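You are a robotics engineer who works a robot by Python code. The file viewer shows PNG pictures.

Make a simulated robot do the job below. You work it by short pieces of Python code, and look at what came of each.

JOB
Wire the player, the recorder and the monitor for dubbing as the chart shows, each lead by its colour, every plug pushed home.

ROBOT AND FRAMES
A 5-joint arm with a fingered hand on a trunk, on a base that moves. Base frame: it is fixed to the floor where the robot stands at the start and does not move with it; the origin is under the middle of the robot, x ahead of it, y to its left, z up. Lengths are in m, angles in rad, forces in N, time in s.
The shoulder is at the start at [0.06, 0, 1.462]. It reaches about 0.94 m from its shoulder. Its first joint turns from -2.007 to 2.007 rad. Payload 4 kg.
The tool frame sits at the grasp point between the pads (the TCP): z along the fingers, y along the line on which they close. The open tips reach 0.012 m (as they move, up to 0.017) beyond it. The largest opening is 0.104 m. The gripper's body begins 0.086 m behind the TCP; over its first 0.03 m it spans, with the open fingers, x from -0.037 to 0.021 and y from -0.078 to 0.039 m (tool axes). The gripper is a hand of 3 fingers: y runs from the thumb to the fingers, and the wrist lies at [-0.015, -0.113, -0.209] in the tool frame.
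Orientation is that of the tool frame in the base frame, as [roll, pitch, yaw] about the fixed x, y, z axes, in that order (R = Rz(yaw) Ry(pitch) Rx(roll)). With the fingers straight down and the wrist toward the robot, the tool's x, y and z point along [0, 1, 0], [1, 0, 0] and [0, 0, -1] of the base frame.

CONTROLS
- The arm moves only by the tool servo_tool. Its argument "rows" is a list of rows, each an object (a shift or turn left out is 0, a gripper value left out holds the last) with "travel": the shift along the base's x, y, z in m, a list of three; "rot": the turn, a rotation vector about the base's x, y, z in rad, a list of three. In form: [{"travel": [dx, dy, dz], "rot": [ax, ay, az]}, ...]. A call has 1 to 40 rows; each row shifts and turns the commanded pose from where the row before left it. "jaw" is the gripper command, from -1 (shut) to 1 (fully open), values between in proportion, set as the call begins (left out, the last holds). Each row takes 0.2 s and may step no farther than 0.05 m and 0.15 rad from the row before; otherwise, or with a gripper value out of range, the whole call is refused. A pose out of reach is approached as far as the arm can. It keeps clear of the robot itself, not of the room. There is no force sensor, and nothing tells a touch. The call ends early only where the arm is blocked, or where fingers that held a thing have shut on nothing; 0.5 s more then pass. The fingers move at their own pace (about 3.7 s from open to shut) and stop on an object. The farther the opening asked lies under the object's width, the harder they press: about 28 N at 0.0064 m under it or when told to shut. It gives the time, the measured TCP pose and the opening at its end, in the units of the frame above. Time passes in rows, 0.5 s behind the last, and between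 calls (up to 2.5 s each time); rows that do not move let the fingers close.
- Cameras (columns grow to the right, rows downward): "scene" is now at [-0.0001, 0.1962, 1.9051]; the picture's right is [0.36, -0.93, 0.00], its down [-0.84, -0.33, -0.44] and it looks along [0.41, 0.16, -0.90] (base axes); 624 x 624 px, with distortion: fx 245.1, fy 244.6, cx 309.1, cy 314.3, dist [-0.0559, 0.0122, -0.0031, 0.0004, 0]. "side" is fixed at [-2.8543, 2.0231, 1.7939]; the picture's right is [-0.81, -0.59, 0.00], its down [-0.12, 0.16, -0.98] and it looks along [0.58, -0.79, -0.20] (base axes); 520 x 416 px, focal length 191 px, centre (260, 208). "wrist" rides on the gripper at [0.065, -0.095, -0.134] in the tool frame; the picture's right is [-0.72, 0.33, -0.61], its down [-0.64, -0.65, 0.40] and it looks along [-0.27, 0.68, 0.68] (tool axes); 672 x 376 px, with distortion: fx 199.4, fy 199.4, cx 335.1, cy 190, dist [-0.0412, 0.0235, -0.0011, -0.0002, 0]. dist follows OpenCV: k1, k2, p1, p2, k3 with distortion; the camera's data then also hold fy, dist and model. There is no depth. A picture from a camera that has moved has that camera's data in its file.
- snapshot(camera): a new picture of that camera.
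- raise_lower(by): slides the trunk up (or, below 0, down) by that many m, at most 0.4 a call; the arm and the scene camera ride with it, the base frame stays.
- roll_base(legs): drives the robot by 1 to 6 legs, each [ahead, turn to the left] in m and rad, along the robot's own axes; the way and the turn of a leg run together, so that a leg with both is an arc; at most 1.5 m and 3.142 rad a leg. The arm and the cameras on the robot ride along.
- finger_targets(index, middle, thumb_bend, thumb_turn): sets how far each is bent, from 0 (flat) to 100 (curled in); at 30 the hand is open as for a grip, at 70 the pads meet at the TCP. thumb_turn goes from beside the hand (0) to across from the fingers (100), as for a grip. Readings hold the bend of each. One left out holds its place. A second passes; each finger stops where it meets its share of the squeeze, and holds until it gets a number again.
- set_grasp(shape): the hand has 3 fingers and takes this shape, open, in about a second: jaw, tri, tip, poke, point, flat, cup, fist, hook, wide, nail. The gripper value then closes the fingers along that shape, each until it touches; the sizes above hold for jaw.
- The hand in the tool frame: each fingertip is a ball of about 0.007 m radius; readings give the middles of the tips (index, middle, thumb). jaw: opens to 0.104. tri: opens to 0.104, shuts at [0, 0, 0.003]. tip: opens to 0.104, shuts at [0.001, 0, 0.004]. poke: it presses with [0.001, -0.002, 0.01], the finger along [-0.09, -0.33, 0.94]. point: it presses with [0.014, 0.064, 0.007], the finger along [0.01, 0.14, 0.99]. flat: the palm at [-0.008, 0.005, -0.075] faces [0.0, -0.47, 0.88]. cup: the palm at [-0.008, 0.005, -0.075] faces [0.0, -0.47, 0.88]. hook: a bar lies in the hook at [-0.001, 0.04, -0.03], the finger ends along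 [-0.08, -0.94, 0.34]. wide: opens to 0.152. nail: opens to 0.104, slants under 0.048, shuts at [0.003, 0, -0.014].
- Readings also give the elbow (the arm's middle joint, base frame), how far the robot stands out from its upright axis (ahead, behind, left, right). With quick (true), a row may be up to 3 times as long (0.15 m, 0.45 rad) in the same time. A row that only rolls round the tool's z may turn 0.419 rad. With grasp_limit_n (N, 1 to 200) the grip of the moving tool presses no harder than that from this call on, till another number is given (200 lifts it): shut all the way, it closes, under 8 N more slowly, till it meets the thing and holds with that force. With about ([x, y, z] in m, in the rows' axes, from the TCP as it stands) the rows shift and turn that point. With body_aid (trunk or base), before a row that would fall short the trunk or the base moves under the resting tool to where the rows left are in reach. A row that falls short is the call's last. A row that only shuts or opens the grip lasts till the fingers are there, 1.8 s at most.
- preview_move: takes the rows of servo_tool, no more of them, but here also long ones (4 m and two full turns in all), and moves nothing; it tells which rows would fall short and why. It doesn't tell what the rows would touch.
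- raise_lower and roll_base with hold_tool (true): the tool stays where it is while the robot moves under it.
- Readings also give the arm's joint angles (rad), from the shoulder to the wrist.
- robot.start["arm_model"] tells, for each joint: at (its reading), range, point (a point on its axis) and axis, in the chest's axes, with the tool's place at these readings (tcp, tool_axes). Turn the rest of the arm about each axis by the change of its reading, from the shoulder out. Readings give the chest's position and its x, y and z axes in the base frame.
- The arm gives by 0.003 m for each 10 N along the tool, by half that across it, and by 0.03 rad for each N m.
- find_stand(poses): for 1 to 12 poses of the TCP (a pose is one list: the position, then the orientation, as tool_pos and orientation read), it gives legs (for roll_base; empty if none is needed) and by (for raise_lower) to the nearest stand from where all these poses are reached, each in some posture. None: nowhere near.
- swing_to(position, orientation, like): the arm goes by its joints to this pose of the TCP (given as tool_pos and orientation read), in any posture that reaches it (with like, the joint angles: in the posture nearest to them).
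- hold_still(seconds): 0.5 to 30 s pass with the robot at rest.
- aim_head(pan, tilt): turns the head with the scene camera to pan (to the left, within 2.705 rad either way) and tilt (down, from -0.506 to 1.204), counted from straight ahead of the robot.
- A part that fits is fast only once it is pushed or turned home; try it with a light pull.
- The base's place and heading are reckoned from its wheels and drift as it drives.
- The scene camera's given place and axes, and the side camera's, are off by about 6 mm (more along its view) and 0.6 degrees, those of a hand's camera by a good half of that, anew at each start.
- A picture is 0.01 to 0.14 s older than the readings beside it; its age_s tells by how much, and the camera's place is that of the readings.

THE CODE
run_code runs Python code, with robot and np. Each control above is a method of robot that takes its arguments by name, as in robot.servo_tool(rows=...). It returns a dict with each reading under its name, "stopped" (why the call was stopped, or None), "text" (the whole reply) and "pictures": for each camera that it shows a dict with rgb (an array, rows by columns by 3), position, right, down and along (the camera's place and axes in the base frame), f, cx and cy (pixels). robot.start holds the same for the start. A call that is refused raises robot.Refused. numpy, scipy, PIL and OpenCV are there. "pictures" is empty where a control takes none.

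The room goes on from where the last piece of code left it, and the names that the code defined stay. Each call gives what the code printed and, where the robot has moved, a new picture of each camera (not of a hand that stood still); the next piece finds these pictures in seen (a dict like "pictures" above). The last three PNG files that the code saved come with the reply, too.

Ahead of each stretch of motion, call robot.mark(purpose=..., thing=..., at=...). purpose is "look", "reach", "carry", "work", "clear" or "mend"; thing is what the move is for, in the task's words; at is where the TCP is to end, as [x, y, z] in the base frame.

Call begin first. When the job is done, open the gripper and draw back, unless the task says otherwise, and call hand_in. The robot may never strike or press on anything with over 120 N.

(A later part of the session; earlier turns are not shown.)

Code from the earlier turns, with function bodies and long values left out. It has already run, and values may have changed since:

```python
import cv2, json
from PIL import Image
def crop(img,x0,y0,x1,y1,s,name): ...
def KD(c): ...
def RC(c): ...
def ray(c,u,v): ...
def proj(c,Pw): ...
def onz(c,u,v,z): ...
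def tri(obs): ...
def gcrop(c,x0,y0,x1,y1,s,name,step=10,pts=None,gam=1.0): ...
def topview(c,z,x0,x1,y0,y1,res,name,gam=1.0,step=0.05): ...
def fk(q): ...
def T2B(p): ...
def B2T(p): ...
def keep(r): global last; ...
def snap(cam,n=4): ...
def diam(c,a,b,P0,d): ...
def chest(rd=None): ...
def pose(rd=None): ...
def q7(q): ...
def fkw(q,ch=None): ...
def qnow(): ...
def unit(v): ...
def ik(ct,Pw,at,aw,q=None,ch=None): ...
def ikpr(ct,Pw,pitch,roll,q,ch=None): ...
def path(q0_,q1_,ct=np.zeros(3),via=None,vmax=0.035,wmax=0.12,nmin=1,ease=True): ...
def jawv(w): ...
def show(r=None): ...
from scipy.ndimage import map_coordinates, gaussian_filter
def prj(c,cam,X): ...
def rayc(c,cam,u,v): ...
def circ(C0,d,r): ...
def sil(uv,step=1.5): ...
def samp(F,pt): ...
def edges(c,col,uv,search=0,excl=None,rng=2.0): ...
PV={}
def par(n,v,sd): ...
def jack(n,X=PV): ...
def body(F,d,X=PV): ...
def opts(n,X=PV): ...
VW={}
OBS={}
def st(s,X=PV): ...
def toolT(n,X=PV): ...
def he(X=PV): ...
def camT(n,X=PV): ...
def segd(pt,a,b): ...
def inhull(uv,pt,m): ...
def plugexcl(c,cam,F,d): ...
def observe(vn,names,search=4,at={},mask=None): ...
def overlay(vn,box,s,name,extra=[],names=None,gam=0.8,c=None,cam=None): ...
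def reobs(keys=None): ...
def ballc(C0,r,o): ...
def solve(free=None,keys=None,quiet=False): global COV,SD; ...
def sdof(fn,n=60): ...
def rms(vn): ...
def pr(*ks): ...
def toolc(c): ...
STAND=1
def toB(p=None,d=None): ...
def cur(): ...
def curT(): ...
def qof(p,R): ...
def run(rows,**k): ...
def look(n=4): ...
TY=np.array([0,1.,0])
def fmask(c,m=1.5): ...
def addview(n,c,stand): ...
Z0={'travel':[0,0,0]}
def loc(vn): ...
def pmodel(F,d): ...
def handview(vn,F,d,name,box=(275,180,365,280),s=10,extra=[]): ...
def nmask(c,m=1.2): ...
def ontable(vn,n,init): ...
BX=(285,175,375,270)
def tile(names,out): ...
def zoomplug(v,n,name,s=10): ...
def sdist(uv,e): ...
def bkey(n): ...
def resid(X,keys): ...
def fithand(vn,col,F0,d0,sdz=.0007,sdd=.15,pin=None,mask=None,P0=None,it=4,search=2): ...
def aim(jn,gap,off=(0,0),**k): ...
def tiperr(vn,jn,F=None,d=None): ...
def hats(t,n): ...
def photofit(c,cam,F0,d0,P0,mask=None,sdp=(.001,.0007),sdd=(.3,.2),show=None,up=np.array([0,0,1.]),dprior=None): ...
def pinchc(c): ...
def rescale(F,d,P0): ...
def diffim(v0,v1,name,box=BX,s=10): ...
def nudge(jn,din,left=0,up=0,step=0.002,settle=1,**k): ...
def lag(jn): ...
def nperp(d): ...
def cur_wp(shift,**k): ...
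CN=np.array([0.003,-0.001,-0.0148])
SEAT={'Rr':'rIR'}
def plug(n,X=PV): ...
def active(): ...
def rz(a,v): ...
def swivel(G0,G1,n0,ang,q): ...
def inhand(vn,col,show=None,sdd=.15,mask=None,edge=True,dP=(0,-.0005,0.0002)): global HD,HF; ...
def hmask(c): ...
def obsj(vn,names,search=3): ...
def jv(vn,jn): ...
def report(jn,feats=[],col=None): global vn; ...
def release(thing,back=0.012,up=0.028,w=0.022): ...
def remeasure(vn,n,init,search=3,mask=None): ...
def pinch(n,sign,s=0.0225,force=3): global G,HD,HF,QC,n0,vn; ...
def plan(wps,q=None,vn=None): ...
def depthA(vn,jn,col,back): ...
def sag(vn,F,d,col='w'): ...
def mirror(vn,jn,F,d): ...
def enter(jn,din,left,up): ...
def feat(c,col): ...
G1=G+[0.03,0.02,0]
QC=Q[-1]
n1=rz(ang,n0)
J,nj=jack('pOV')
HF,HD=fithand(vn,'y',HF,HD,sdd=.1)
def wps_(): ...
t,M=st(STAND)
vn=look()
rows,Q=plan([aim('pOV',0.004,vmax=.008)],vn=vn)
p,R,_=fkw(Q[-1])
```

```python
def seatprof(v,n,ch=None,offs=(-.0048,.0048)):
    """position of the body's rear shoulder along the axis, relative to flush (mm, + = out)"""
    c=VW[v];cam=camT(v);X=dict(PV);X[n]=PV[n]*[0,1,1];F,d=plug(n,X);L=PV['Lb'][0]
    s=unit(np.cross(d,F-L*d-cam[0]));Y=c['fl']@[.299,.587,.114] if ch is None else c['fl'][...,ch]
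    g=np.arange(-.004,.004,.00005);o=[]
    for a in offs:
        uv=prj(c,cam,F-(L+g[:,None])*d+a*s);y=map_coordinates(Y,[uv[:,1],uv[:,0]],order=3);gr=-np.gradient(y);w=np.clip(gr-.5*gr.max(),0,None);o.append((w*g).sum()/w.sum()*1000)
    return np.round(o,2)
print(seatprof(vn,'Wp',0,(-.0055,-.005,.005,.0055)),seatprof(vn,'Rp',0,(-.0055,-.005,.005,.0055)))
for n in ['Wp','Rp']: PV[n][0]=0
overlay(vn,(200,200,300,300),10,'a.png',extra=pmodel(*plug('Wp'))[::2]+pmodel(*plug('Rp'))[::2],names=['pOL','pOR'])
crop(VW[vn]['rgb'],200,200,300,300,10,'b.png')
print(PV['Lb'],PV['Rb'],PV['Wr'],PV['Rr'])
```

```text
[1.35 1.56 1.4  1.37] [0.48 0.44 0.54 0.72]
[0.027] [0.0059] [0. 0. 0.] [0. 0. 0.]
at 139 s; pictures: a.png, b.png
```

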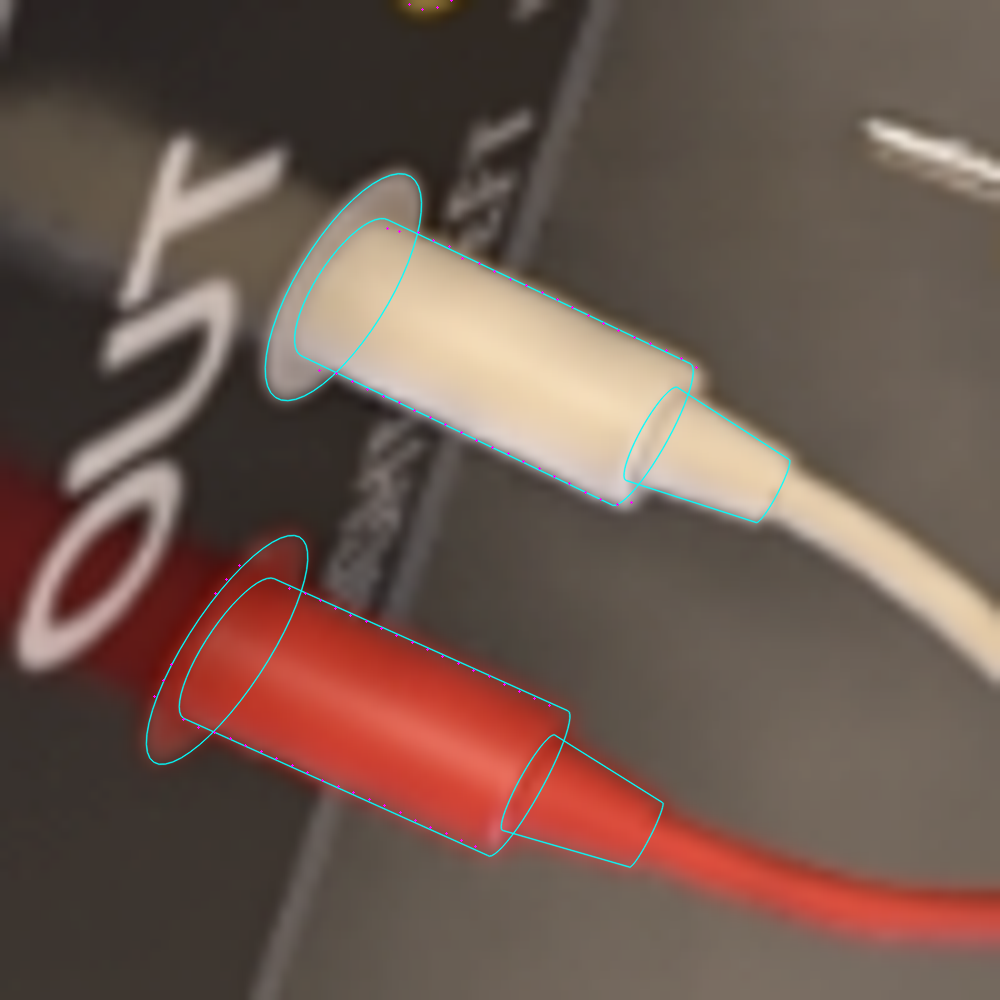

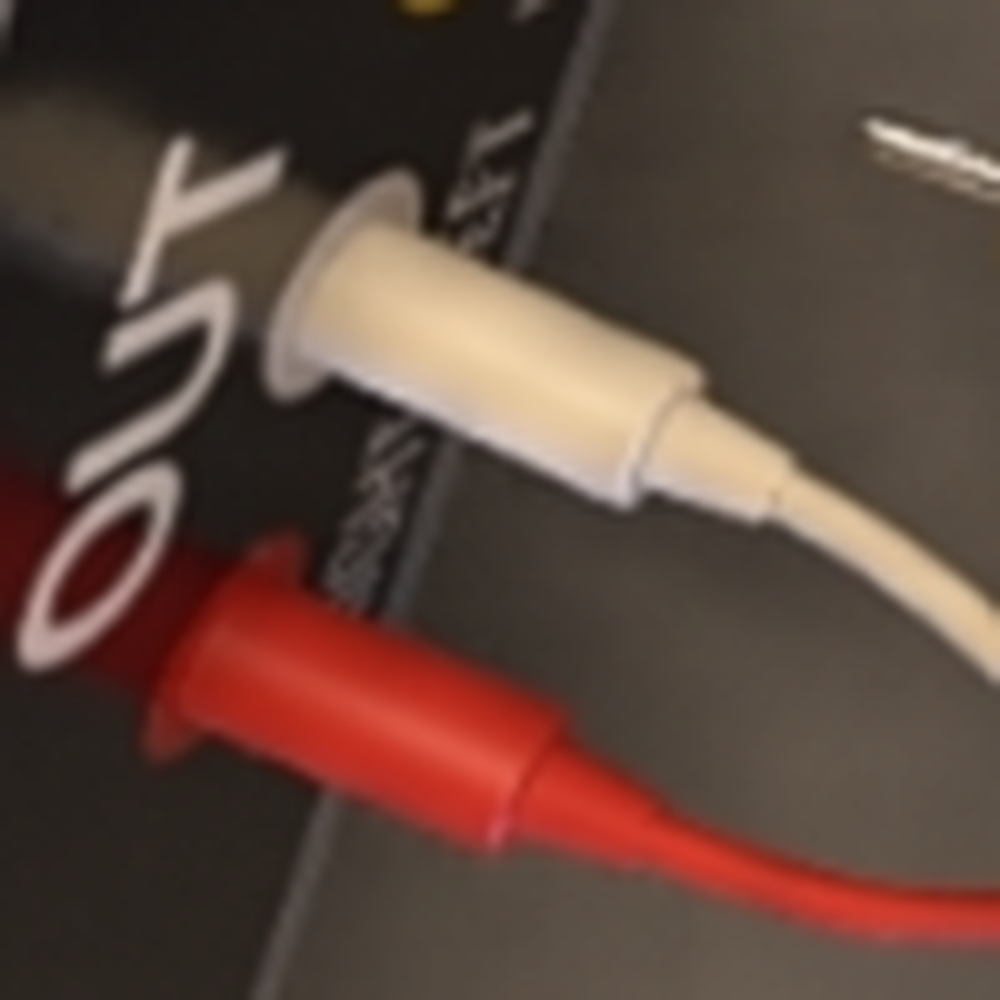

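```python
def seatpic(v,n,s=8,w=44):
    c=VW[v];cam=camT(v);X=dict(PV);X[n]=PV[n]*[0,1,1];F,d=plug(n,X)
    if (F-cam[0])@cam[1][:,2]<0.03: return None
    uv=prj(c,cam,F-.015*d)[0]
    if not(10<uv[0]<662 and 10<uv[1]<366): return None
    x,y=int(uv[0]),int(uv[1]);overlay(v,(x-w,y-w,x+w,y+w),s,'tmp.jpg',extra=pmodel(F,d)[:1],names=[SEAT[n]])
    im=np.array(Image.open('tmp.jpg'));cv2.putText(im,v+n+' %.2f'%np.linalg.norm(F-cam[0]),(4,16),0,.6,(255,255,0),2);return im
for n in ['Wp','Rp','Wr','Rr']:
    for v in list(VW)[20:]:
        try:
            c=VW[v];cam=camT(v);F,d=plug(n);uv=prj(c,cam,F-.015*d)[0]
            if 10<uv[0]<662 and 10<uv[1]<366 and (F-cam[0])@cam[1][:,2]>0.03 and np.linalg.norm(F-cam[0])<.3: print(n,v,uv.round(),round(np.linalg.norm(F-cam[0]),2),seatprof(v,n,0,(-.005,.005)),[k[1] for k in OBS if k[0]==v and len(OBS[k][0])])
        except Exception as e: print(v,e)
```

```text
Wp 22 [256.  87.] 0.27 [-3.95 -2.39] ['pOR', 'pOL', 'pOV', 'pIV']
Wp 23 [259.  60.] 0.26 [ 2.55 -2.92] ['pOR', 'pOL', 'pOV']
code83:7: RuntimeWarning: invalid value encountered in scalar divide
  uv=prj(c,cam,F-(L+g[:,None])*d+a*s);y=map_coordinates(Y,[uv[:,1],uv[:,0]],order=3);gr=-np.gradient(y);w=np.clip(gr-.5*gr.max(),0,None);o.append((w*g).sum()/w.sum()*1000)
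Wp 24 [400. 113.] 0.3 [-3.53   nan] ['pOR', 'pOL', 'pIV', 'pIL', 'pIR']
Wp 27 [479. 135.] 0.29 [ 0.09 -3.95] ['pOR', 'pIV', 'pIL', 'pIR', 'rIR']
Wp 28 [482. 129.] 0.29 [-1.53  0.15] ['pOR', 'pOL', 'pIV', 'pIL', 'rIR']
Wp 29 [483. 124.] 0.29 [-2.42 -1.53] ['pOR', 'pOL', 'pIV', 'pIL', 'rIR']
Wp 30 [483. 117.] 0.28 [-3.52  2.36] ['pOR', 'pOL', 'pIV', 'pIL', 'rIR']
Wp 31 [482. 116.] 0.28 [-2.83  2.69] ['pOR', 'pOL', 'pIV', 'pIL', 'rIR']
Wp 32 [481. 117.] 0.28 [-3.56  3.04] ['pOR', 'pOL', 'pIV', 'pIL', 'rIR']
Wp 37 [292. 150.] 0.15 [ 3.41 -0.45] []
Wp 38 [293. 152.] 0.15 [  nan -3.53] ['pOR', 'pOL', 'pOV', 'pIV']
Wp 39 [326. 174.] 0.15 [ 2.1  -2.86] []
Wp 40 [334. 181.] 0.15 [-0.59 -2.49] []
Wp 41 [343. 184.] 0.15 [3.36 2.7 ] []
Wp 42 [352. 188.] 0.15 [ 3.23 -1.86] []
Wp 43 [349. 186.] 0.15 [1.93 1.03] []
Wp 46 [321. 124.] 0.28 [ nan 2.02] []
Wp 47 [266. 195.] 0.16 [2.75 0.57] ['pOR', 'pOL', 'pOV', 'pIV']
Wp 48 [304. 213.] 0.16 [0.94 0.25] ['pOR', 'pOV', 'pIV']
Wp 49 [312. 220.] 0.16 [-2.28 -1.66] ['pOR', 'pOV', 'pIV']
Wp 50 [329. 229.] 0.16 [2.57 1.49] []
Wp 51 [338. 231.] 0.16 [ 0.29 -0.18] []
Wp 52 [334. 229.] 0.16 [1.47 1.06] []
Wp 57 [251. 236.] 0.18 [1.56 1.4 ] ['pOV', 'Wp', 'Rp']
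Rp 22 [229.  72.] 0.29 [-3.9 -3.4] ['pOR', 'pOL', 'pOV', 'pIV']
Rp 23 [229.  43.] 0.28 [-3.95 -1.42] ['pOR', 'pOL', 'pOV']
Rp 37 [271. 191.] 0.16 [-0.71  0.53] []
Rp 38 [271. 192.] 0.16 [ 3.58 -0.87] ['pOR', 'pOL', 'pOV', 'pIV']
Rp 39 [304. 214.] 0.15 [2.79 1.95] []
Rp 40 [312. 220.] 0.15 [-0.33 -2.43] []
Rp 41 [321. 222.] 0.15 [3.82 2.49] []
Rp 42 [330. 226.] 0.15 [0.88 0.67] []
Rp 43 [327. 224.] 0.15 [ 2.07 -0.07] []
Rp 46 [295. 122.] 0.28 [ 0.03 -0.78] []
Rp 47 [248. 234.] 0.17 [0.29 1.05] ['pOR', 'pOL', 'pOV', 'pIV']
Rp 48 [289. 249.] 0.17 [0.68 1.16] ['pOR', 'pOV', 'pIV']
Rp 49 [296. 256.] 0.17 [-0.83  1.41] ['pOR', 'pOV', 'pIV']
Rp 50 [313. 265.] 0.17 [2.11 1.45] []
Rp 51 [321. 267.] 0.17 [-2.74  2.06] []
Rp 52 [318. 265.] 0.17 [0.52 0.06] []
Rp 57 [239. 272.] 0.2 [0.44 0.54] ['pOV', 'Wp', 'Rp']
Wr 22 [415. 177.] 0.26 [-2.24 -2.21] ['pOR', 'pOL', 'pOV', 'pIV']
Wr 23 [434. 159.] 0.24 [-0.4  -2.83] ['pOR', 'pOL', 'pOV']
Wr 24 [395. 282.] 0.25 [ 3.12 -1.91] ['pOR', 'pOL', 'pIV', 'pIL', 'pIR']
Wr 25 [396. 281.] 0.25 [3.17 3.79] ['pOR', 'pOL', 'pIV', 'pIL', 'pIR']
Wr 26 [350. 254.] 0.19 [ 0.32 -1.85] ['pOR', 'pIV', 'pIL', 'pIR', 'rIR']
Wr 27 [342. 246.] 0.18 [3.83 1.83] ['pOR', 'pIV', 'pIL', 'pIR', 'rIR']
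Wr 28 [340. 241.] 0.17 [ 3.82 -2.66] ['pOR', 'pOL', 'pIV', 'pIL', 'rIR']
Wr 29 [339. 236.] 0.17 [ 0.14 -1.02] ['pOR', 'pOL', 'pIV', 'pIL', 'rIR']
Wr 30 [335. 228.] 0.17 [3.38 2.56] ['pOR', 'pOL', 'pIV', 'pIL', 'rIR']
Wr 31 [334. 227.] 0.16 [2.43 2.57] ['pOR', 'pOL', 'pIV', 'pIL', 'rIR']
Wr 32 [335. 229.] 0.17 [2.71 2.54] ['pOR', 'pOL', 'pIV', 'pIL', 'rIR']
Rr 22 [439. 192.] 0.27 [-1.25  0.65] ['pOR', 'pOL', 'pOV', 'pIV']
Rr 23 [461. 175.] 0.26 [-2.76 -1.37] ['pOR', 'pOL', 'pOV']
Rr 24 [394. 319.] 0.25 [-2.03  1.9 ] ['pOR', 'pOL', 'pIV', 'pIL', 'pIR']
Rr 25 [394. 318.] 0.25 [-0.74  0.66] ['pOR', 'pOL', 'pIV', 'pIL', 'pIR']
Rr 26 [319. 282.] 0.19 [ 1.18 -0.58] ['pOR', 'pIV', 'pIL', 'pIR', 'rIR']
Rr 27 [308. 273.] 0.18 [2.68 2.82] ['pOR', 'pIV', 'pIL', 'pIR', 'rIR']
Rr 28 [304. 268.] 0.17 [0.33 1.87] ['pOR', 'pOL', 'pIV', 'pIL', 'rIR']
Rr 29 [303. 263.] 0.17 [0.92 3.07] ['pOR', 'pOL', 'pIV', 'pIL', 'rIR']
Rr 30 [298. 256.] 0.16 [-0.18  1.63] ['pOR', 'pOL', 'pIV', 'pIL', 'rIR']
Rr 31 [297. 254.] 0.16 [-0.77  1.47] ['pOR', 'pOL', 'pIV', 'pIL', 'rIR']
Rr 32 [298. 257.] 0.16 [-0.03  2.45] ['pOR', 'pOL', 'pIV', 'pIL', 'rIR']
at 139 s; pictures: none, as the robot has not moved
```

```python
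def jcrop(v,jn,s=12,w=20):
    c=VW[v];uv=prj(c,camT(v),jack(jn)[0])[0];x,y=int(uv[0])+6,int(uv[1])+3
    im=np.array(Image.fromarray(c['rgb']).crop((x-w,y-w,x+w,y+w)).resize((2*w*s,2*w*s),Image.LANCZOS));cv2.putText(im,v+jn,(4,16),0,.6,(255,255,0),2);return im
Image.fromarray(np.vstack([np.hstack([jcrop(v,'pOL') for v in ['51','52','57']]),np.hstack([jcrop(v,'pOR') for v in ['51','52','57']])])).save('a.png')
```

```text
at 139 s; pictures: a.png
```

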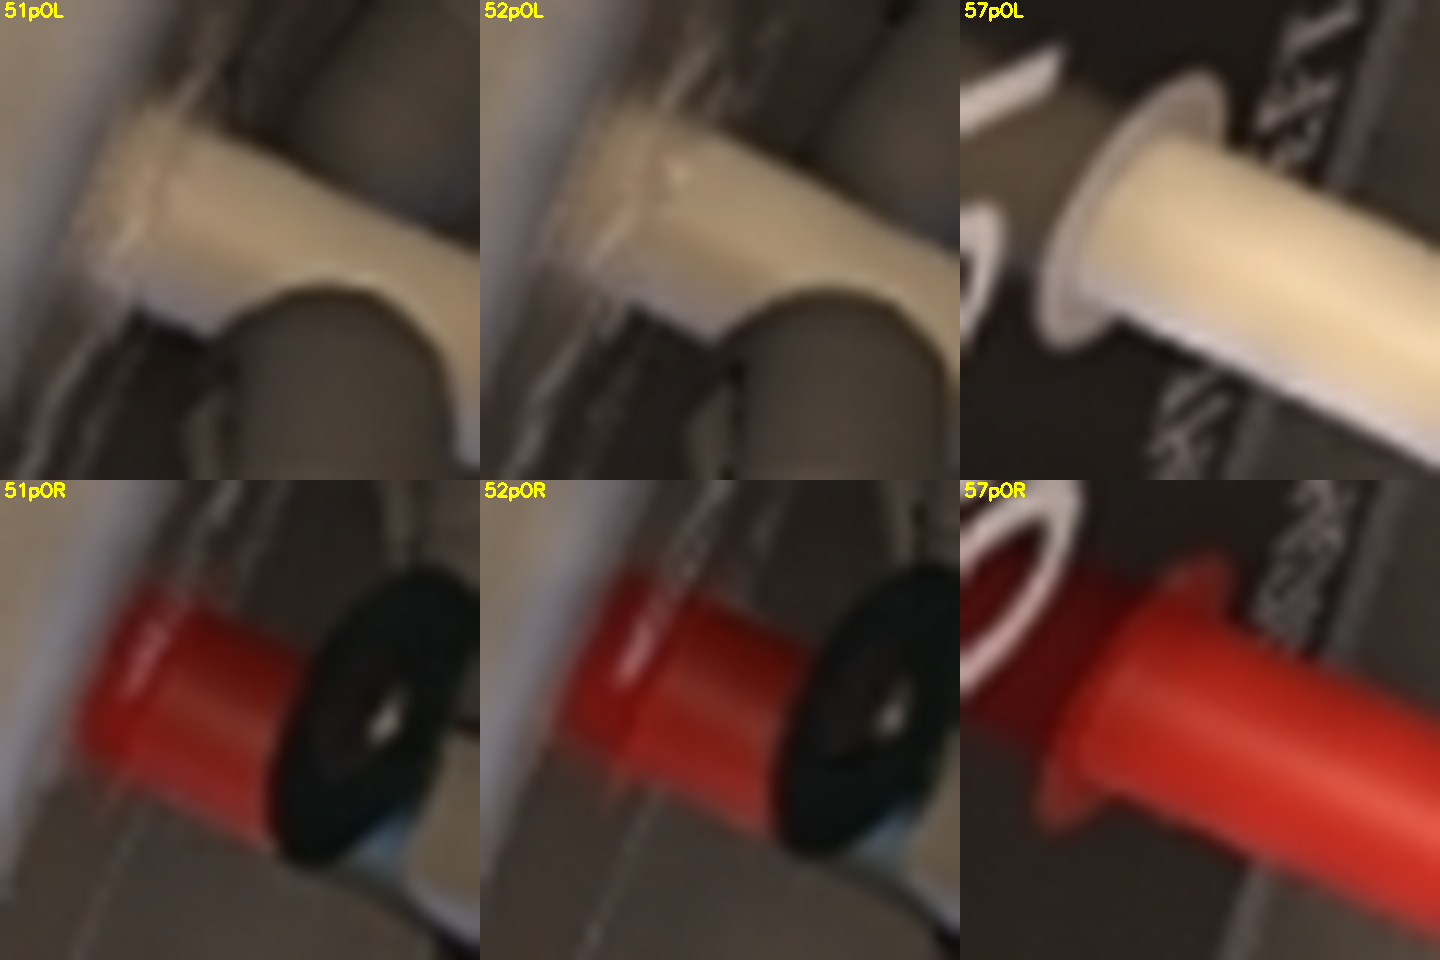

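```python
run(rows+[Z0]*2)
vn=look()
obsj(vn,['pOV'],2);loc(vn)
inhand(vn,'y',show='c.png',sdd=.05);e=tiperr(vn,'pOV')
handview(vn,HF,HD,'a.png',(250,170,380,290),8,extra=jv(vn,'pOV'))
lag('pOV')
```

```text
t 140.8 stopped None TCP(T) [0.7541 0.3626 0.8888] ori [-2.315, -0.149, 0.128] w 0.0037 bend [75.0, 100.0, 50.0, 100.0] 
 tips [[0.0075, 0.0068, -0.0125], [-0.0081, -0.0025, -0.0594], [0.0028, -0.0139, -0.0144]] q [-0.428  1.11   1.426  0.372  2.449] chest [0.1239, 0.0833, 1.2626]
pOV:0.23(35)
corr [ 0.0004  0.0006  0.0002 -0.0001  0.0003  0.0002]
in hand F [ 0.0241 -0.0067 -0.0051] d [ 0.9327 -0.1128  0.3427] tip [ 0.0362 -0.0081 -0.0006] grip s 0.0203 off [-0.001   0.0002] sd [0.0002 0.0004 0.0007 0.0231 0.0397 0.082 ] n 39 11 rms 0.46
photo F [ 0.0239 -0.0072 -0.0059] d [ 0.9479 -0.1449  0.2836] tip [ 0.0362 -0.0091 -0.0022] s 0.0200 off [-0.0009  0.0006] blur [ 0.7728  1.2928 -0.1333] sd [0.0001 0.0001 0.0001 0.0072 0.0126] rms 0.46
=> F [ 0.024  -0.007  -0.0056] d [ 0.9433 -0.1343  0.3035] tip [ 0.0362 -0.0088 -0.0017]
pin end from jack (in,left,up) mm [-3.4 -1.8  0.6] axis (left,up) deg [-2.6  2. ]
aim minus measured (in,left,up) mm [-1.1  0.   1.5]
at 141 s; pictures: scene, wrist, side, c.png, a.png
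```

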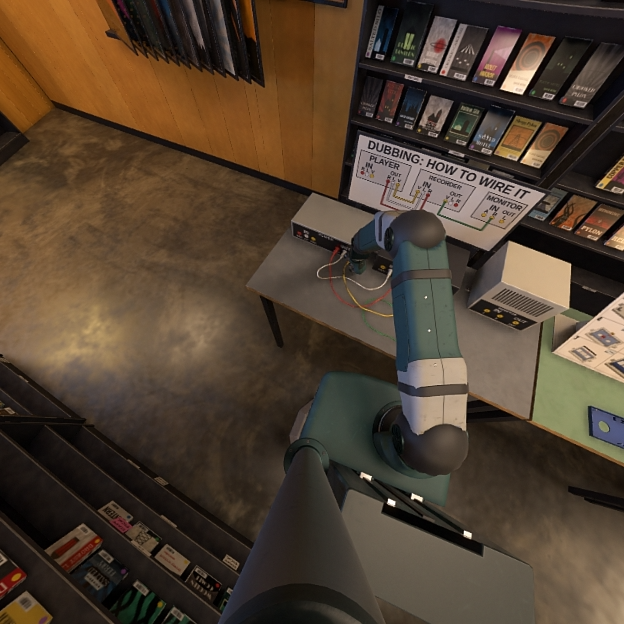

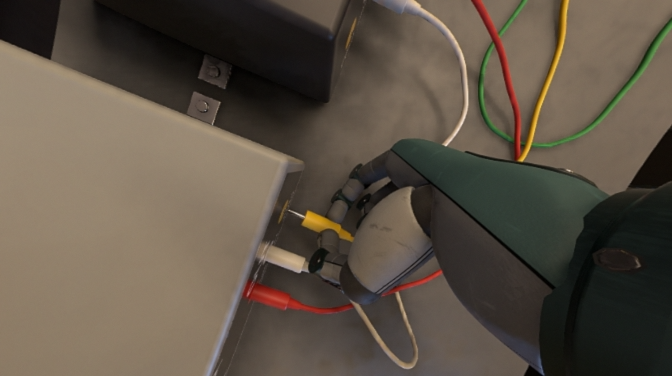

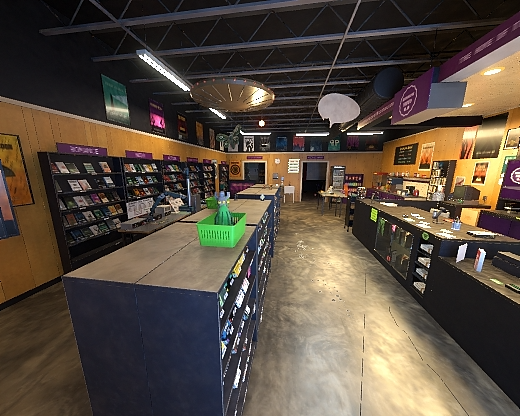

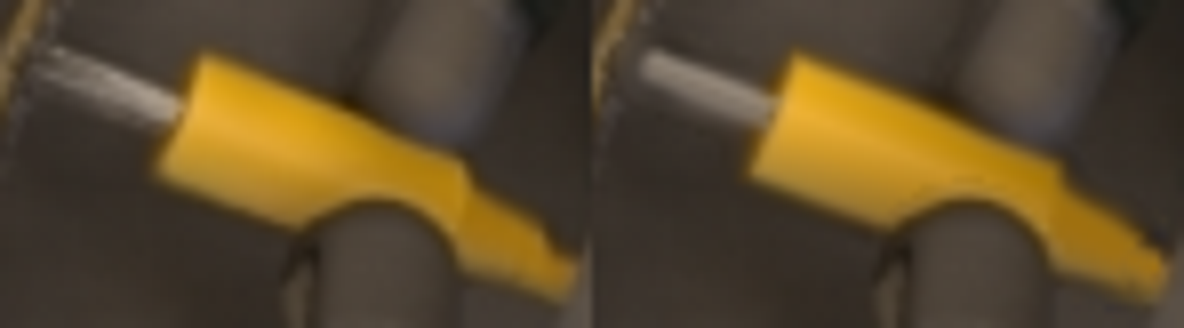

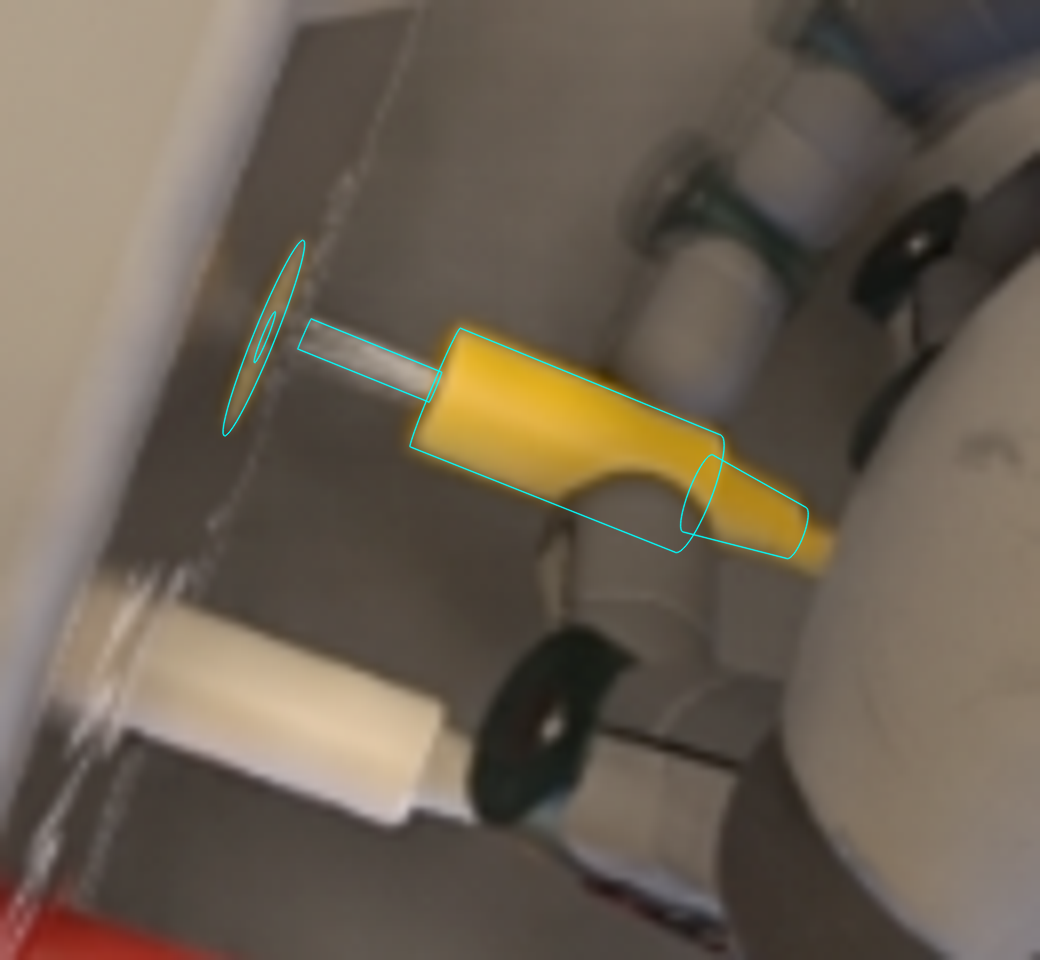

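```python
HF=np.array([.02405,-.0069,-.0053]);HD=unit(np.array([.935,-.125,.335]));e=tiperr(vn,'pOV')
p,R=curT();robot.mark(purpose='work',thing='yellow plug into the player OUT VIDEO jack',at=toB(p+0.02*nj).tolist())
enter('pOV',0.009,0.0017,0.0001)
report('pOV',[], 'y');lag('pOV')
```

```text
pin end from jack (in,left,up) mm [-3.2 -1.4 -0. ] axis (left,up) deg [-1.6  0.3]
t 142.5 stopped None TCP(T) [0.762  0.3643 0.8894] ori [-2.313, -0.152, 0.129] w 0.0035 bend [75.0, 100.0, 50.0, 100.0] 
 tips [[0.0048, 0.0062, -0.0131], [-0.0081, -0.0025, -0.0594], [0.0028, -0.0139, -0.0144]] q [-0.422  1.124  1.389  0.393  2.442] chest [0.1234, 0.0831, 1.2627]
pin end from jack (in,left,up) mm [4.6 0.7 1.9] axis (left,up) deg [-1.5  0.5]
head [0.1251 0.2119 1.7052]
in hand F [ 0.0236 -0.0063 -0.0055] d [ 0.9348 -0.0678  0.3487] tip [ 0.0358 -0.0072 -0.001 ] grip s 0.0214 off [-0.0017  0.    ] sd [0.0002 0.0004 0.0007 0.025  0.0426 0.0791] n 38 11 rms 0.51
pin end from jack (in,left,up) mm [ 4.1 -0.   0.9] axis (left,up) deg [-3.2 -2.4]
aim minus measured (in,left,up) mm [ 0.3 -0.8 -0.3]
at 142 s; pictures: scene, wrist, side, b.png
```

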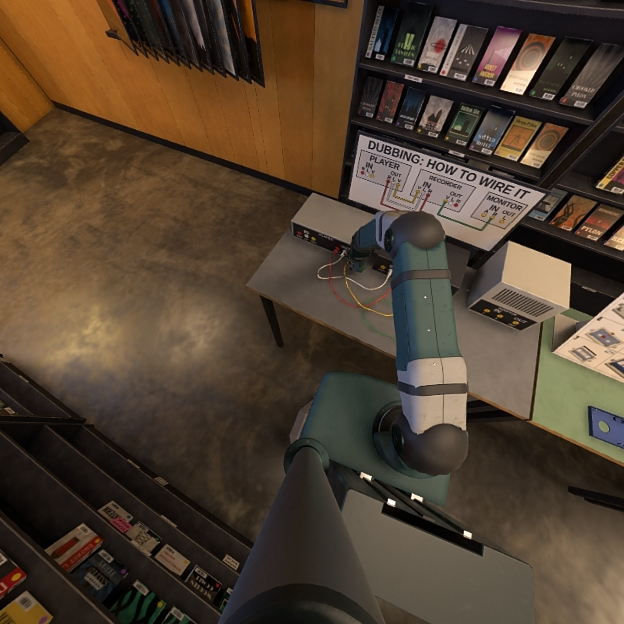

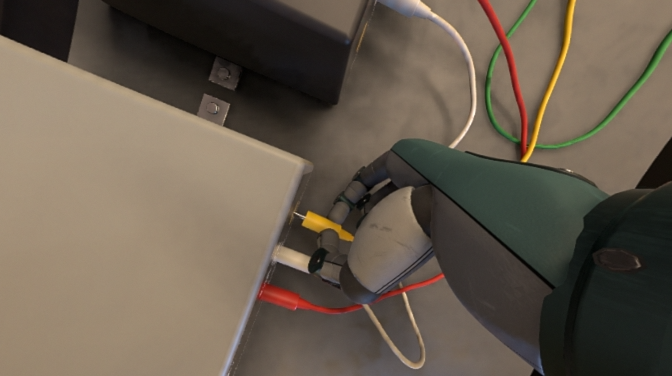

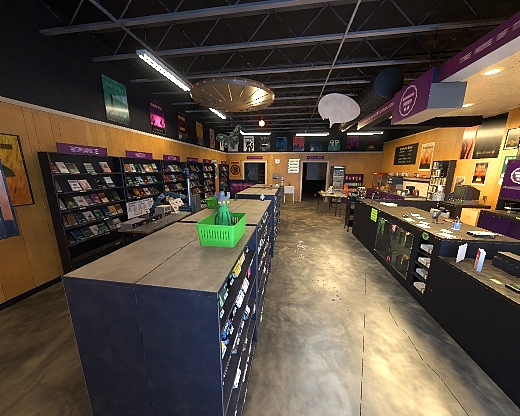

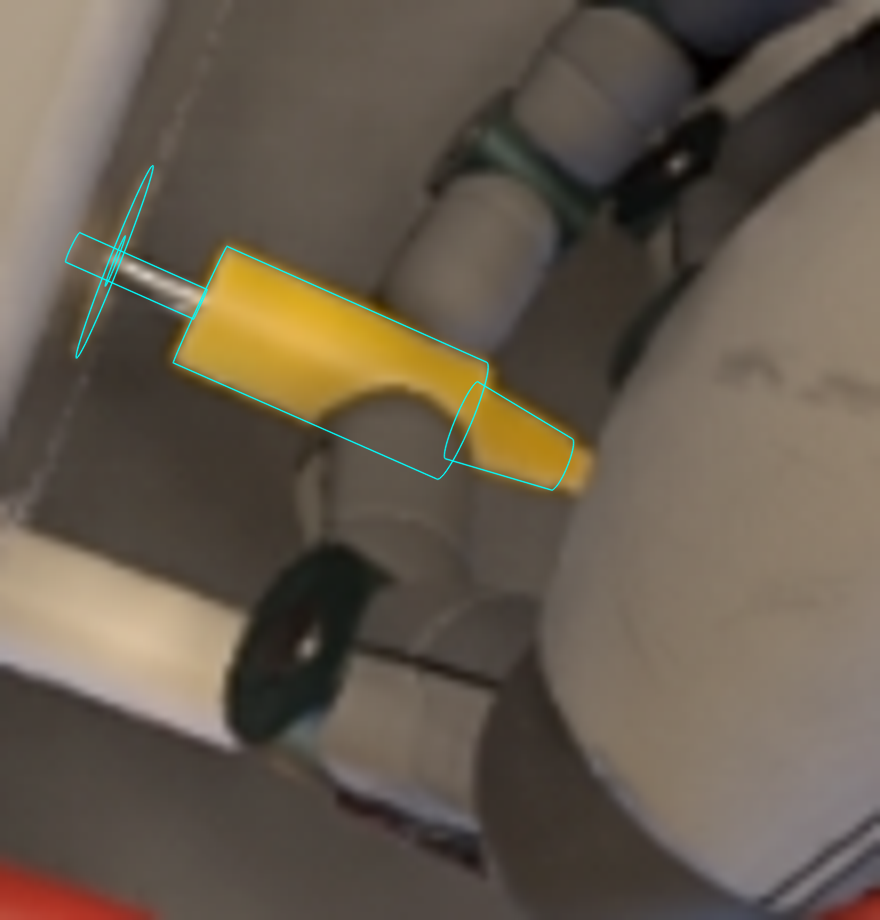

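```python
vw_a=vn
nudge('pOV',0.018,left=-0.0005)
vn=look();tiperr(vn,'pOV');print('head',B2T(VW[vn]['S']['position']));lag('pOV')
depthA(vn,'pOV','y',0.004)
Image.fromarray(np.vstack([np.hstack([jcrop(v,j) for j in ['pOV','pOL','pOR']]) for v in [vw_a,vn]])).save('a.png')
```

```text
t 145.0 stopped None TCP(T) [0.7759 0.3624 0.8898] ori [-2.324, -0.148, 0.126] w 0.0028 bend [75.0, 100.0, 50.0, 100.0] 
 tips [[0.0043, 0.0069, -0.0137], [-0.0081, -0.0025, -0.0594], [-0.0016, -0.0129, -0.0149]] q [-0.408  1.152  1.321  0.442  2.433] chest [0.1207, 0.0816, 1.2632]
pin end from jack (in,left,up) mm [16.9 -1.7  1.9] axis (left,up) deg [-1.7  0.1]
head [0.123  0.2119 1.7051]
aim minus measured (in,left,up) mm [ 6.1  0.9 -0.9]
in hand F [ 0.0201 -0.0067 -0.0064] d [ 0.9279 -0.1611  0.3361] tip [ 0.0322 -0.0088 -0.0021] grip s 0.0203 off [-0.0011  0.0003] sd [0.0005 0.0004 0.0008 0.0185 0.0294 0.0938] n 23 10 rms 0.50
pin end from jack (in,left,up) mm [12.8 -0.8  2.3] axis (left,up) deg [-0.1  1.5]
at 145 s; pictures: scene, wrist, side, b.png, a.png
```

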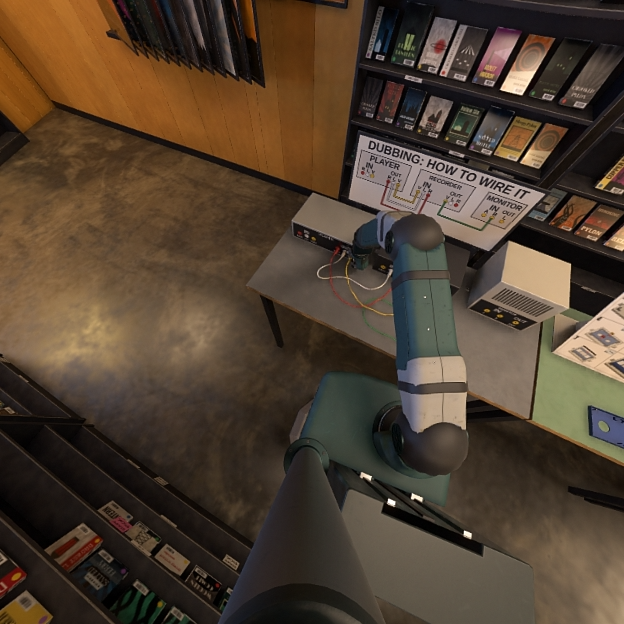

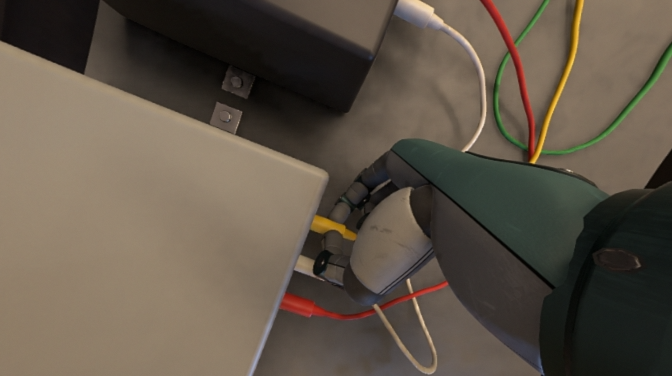

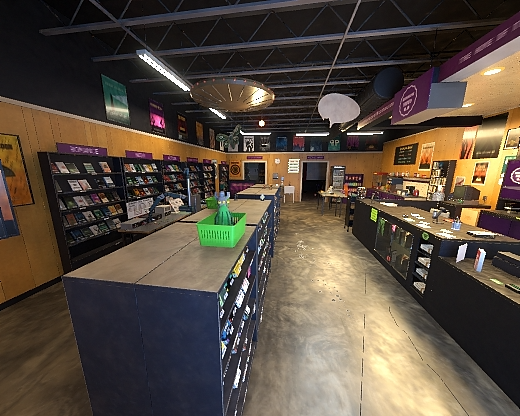

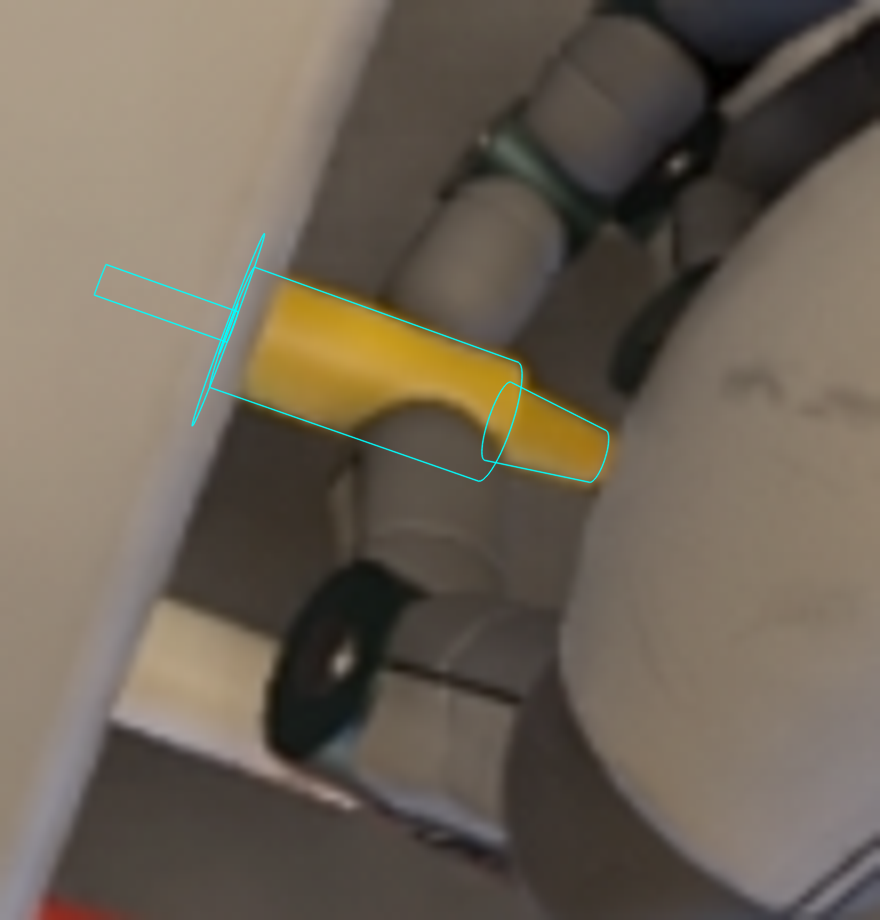

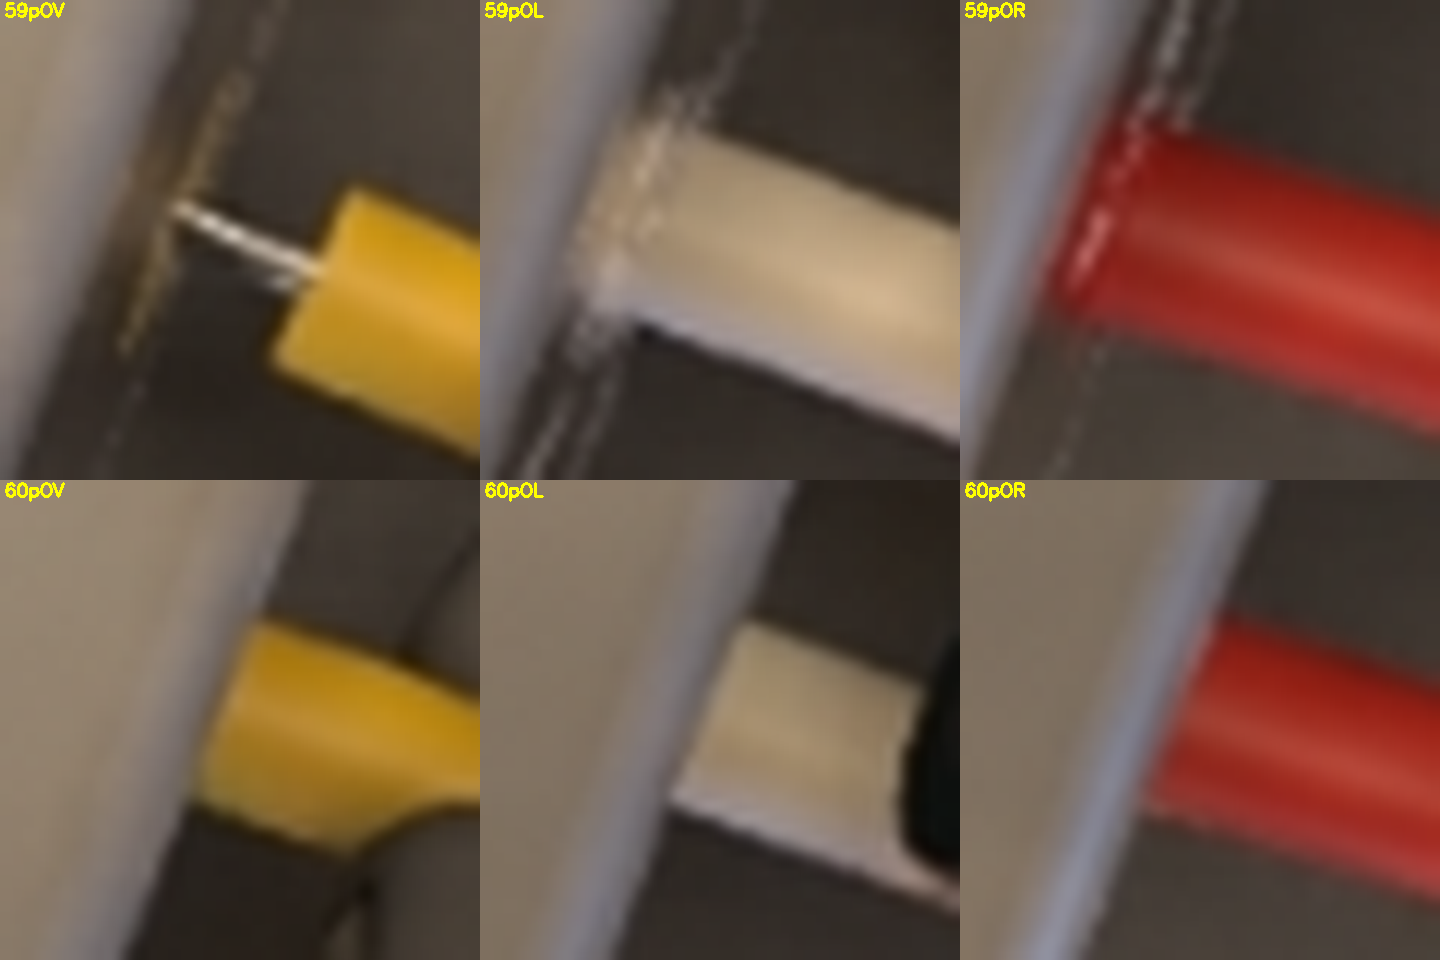

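```python
par('Yp',[0,0,0],[.005,.06,.06]);SEAT['Yp']='pOV'
for v in ['57','58','59','60']:
    print(v,[(n,seatprof(v,n,0,(-.0055,-.005,.005,.0055))) for n in (['Rp','Wp']+['Yp']*(v=='60'))])
overlay(vn,(270,200,370,330),8,'a.png',extra=pmodel(*plug('Wp'))[::2]+pmodel(*plug('Rp'))[::2]+pmodel(*plug('Yp'))[::2],names=[])
for v in ['40','41','42','43','49','50','51','52','59','60']:
    rd=VW[v]['rd'];print(v,toolT(v)[0],B2T(VW[v]['S']['position']),rd['fingertips'][0],rd['fingertips'][2])
```

```text
57 [('Rp', array([0.48, 0.44, 0.54, 0.72])), ('Wp', array([1.35, 1.56, 1.4 , 1.37]))]
58 [('Rp', array([1.02, 0.99, 1.32, 0.74])), ('Wp', array([1.25, 1.36, 1.27, 0.87]))]
59 [('Rp', array([1.13, 1.31, 1.17, 1.05])), ('Wp', array([-2.56, -2.6 , -0.28,  0.28]))]
60 [('Rp', array([2.19, 2.28, 1.92, 1.65])), ('Wp', array([-3.8 , -3.81,  1.  ,  1.31])), ('Yp', array([1.56, 1.78, 1.72, 1.94]))]
40 [0.7608 0.4293 0.8894] [0.1251 0.2117 1.7051] [0.0037, 0.0074, -0.0124] [0.0019, -0.0132, -0.0151]
41 [0.7673 0.4312 0.8884] [0.1239 0.2115 1.7052] [0.0036, 0.0089, -0.0137] [0.0015, -0.0118, -0.0148]
42 [0.7752 0.4315 0.89  ] [0.123  0.2114 1.7052] [0.0036, 0.0089, -0.0137] [0.0001, -0.0117, -0.0161]
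43 [0.7722 0.4318 0.8898] [0.1269 0.2117 1.7051] [0.0036, 0.0089, -0.0137] [0.0019, -0.0121, -0.0153]
49 [0.7634 0.3984 0.8898] [0.1253 0.2116 1.7052] [0.0028, 0.0084, -0.0129] [0.0038, -0.0123, -0.0149]
50 [0.7783 0.3978 0.8898] [0.1233 0.2114 1.7052] [0.0041, 0.0079, -0.0132] [0.0017, -0.0129, -0.0151]
51 [0.785  0.399  0.8908] [0.1226 0.2112 1.7052] [0.0033, 0.0079, -0.0128] [0.0007, -0.0121, -0.0168]
52 [0.7816 0.3987 0.8918] [0.1277 0.2108 1.7053] [0.0033, 0.0079, -0.0128] [0.0023, -0.0123, -0.0155]
59 [0.7626 0.3644 0.8901] [0.1251 0.2119 1.7052] [0.0048, 0.0062, -0.0131] [0.0028, -0.0139, -0.0144]
60 [0.7748 0.3622 0.8904] [0.123  0.2119 1.7051] [0.0043, 0.0069, -0.0137] [-0.0016, -0.0129, -0.0149]
at 145 s; pictures: a.png
```

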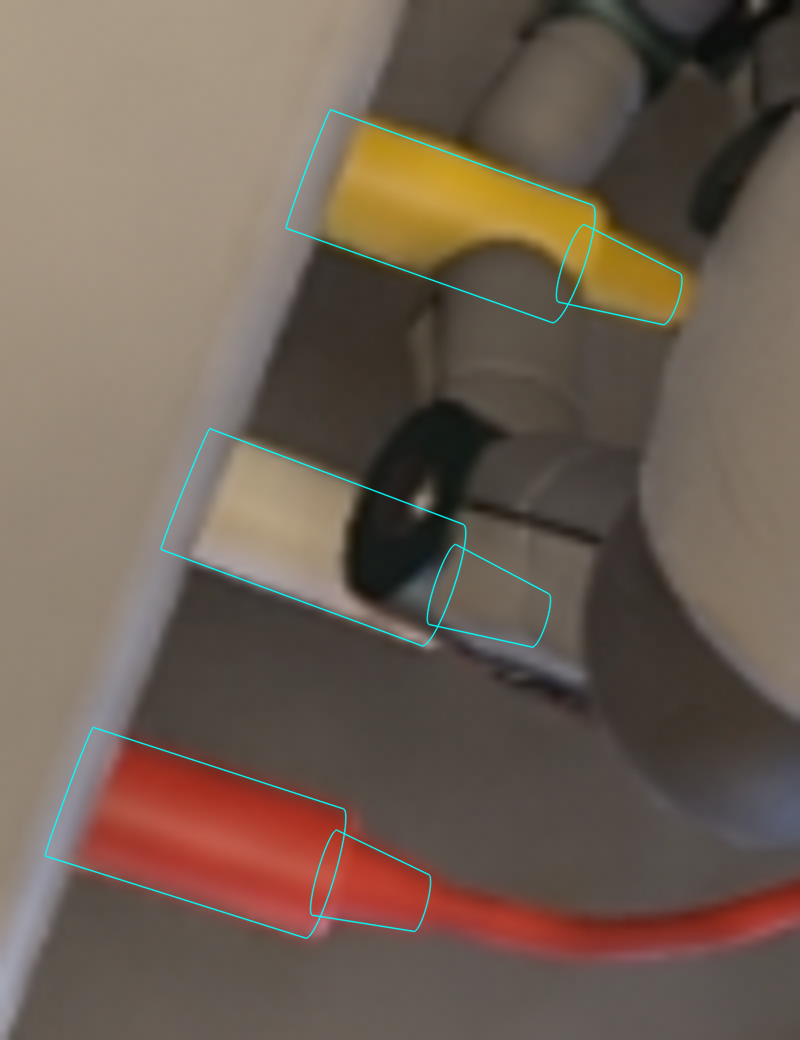

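```python
nudge('pOV',-0.0105,step=.004)
vn=look();tiperr(vn,'pOV');print('head',B2T(VW[vn]['S']['position']));lag('pOV')
print([(n,seatprof(vn,n,0,(-.0055,-.005,.005,.0055))) for n in ['Rp','Wp','Yp']])
import matplotlib;matplotlib.use('Agg')
```

```text
t 146.2 stopped None TCP(T) [0.7715 0.3625 0.8903] ori [-2.315, -0.152, 0.125] w 0.0023 bend [75.0, 100.0, 50.0, 100.0] 
 tips [[0.0032, 0.0056, -0.0131], [-0.0081, -0.0025, -0.0594], [0.0018, -0.0137, -0.0147]] q [-0.415  1.138  1.353  0.417  2.436] chest [0.1238, 0.0821, 1.2631]
pin end from jack (in,left,up) mm [14.2 -1.9  1.2] axis (left,up) deg [-1.7  0.3]
head [0.1271 0.2118 1.7051]
aim minus measured (in,left,up) mm [-1.6  0.6 -0.1]
[('Rp', array([2.63, 2.63, 1.49, 1.32])), ('Wp', array([-3.24, -3.5 ,  1.76,  1.56])), ('Yp', array([2.33, 2.48, 0.95, 2.02]))]
Traceback (most recent call last):
  File "code90", line 4, in <module>
    import matplotlib;matplotlib.use('Agg')
    ^^^^^^^^^^^^^^^^^
ModuleNotFoundError: No module named 'matplotlib'
at 146 s; pictures: scene, wrist, side
```

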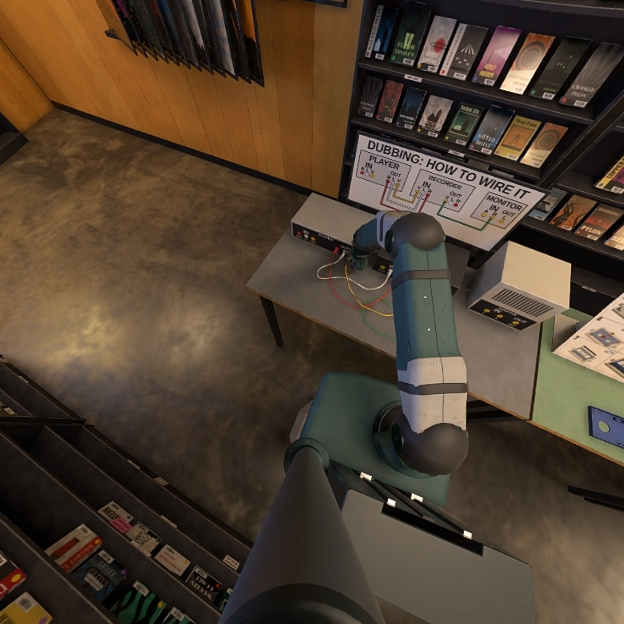

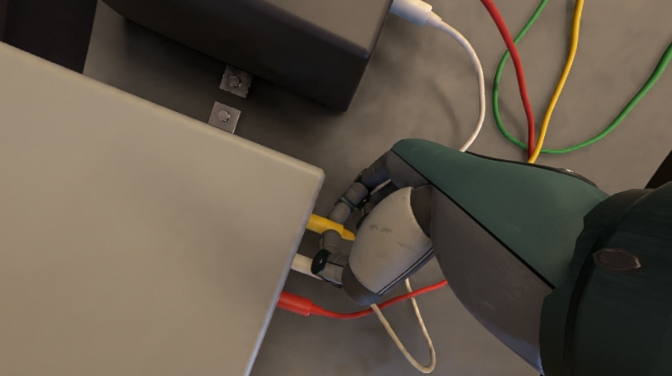

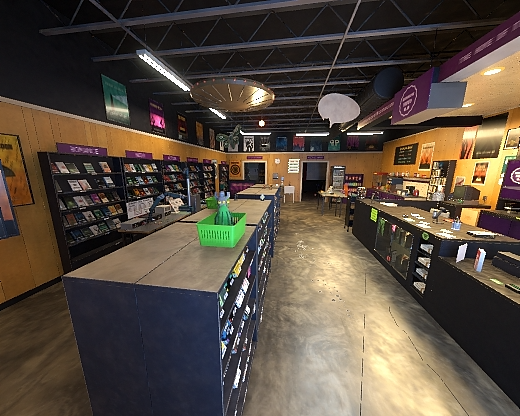

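```python
def strip(v,n,ppm=12,a0=-.006,a1=.042,hw=.009,gam=.8):
    c=VW[v];cam=camT(v);J,a=jack(SEAT[n]);s=unit(np.cross(a,J-cam[0]))
    A,S=np.meshgrid(np.arange(a0,a1,.001/ppm),np.arange(-hw,hw,.001/ppm))
    uv=prj(c,cam,J-A.reshape(-1,1)*a+S.reshape(-1,1)*s)
    im=np.stack([map_coordinates(c['fl'][...,k],[uv[:,1],uv[:,0]],order=3) for k in range(3)],1).reshape(*A.shape,3)
    im=(255*(np.clip(im,0,255)/255)**gam).astype('uint8').copy()
    for x in (0,.027,.0375):
        X=int((x-a0)*1000*ppm)
        for y in range(0,im.shape[0],8): im[y:y+2,X]=(0,255,255)
    cv2.putText(im,v+n,(im.shape[1]-70,14),0,.5,(255,255,0),1);return im
Image.fromarray(np.vstack([np.hstack([strip(v,n) for n in ['Wp','Rp']]) for v in ['51','52','57','58','59']])).save('a.png')
Image.fromarray(np.vstack([np.hstack([strip(v,n) for v in ['60','61']]) for n in ['Yp','Wp','Rp','Wr']])).save('b.png')
```

```text
at 146 s; pictures: a.png, b.png
```

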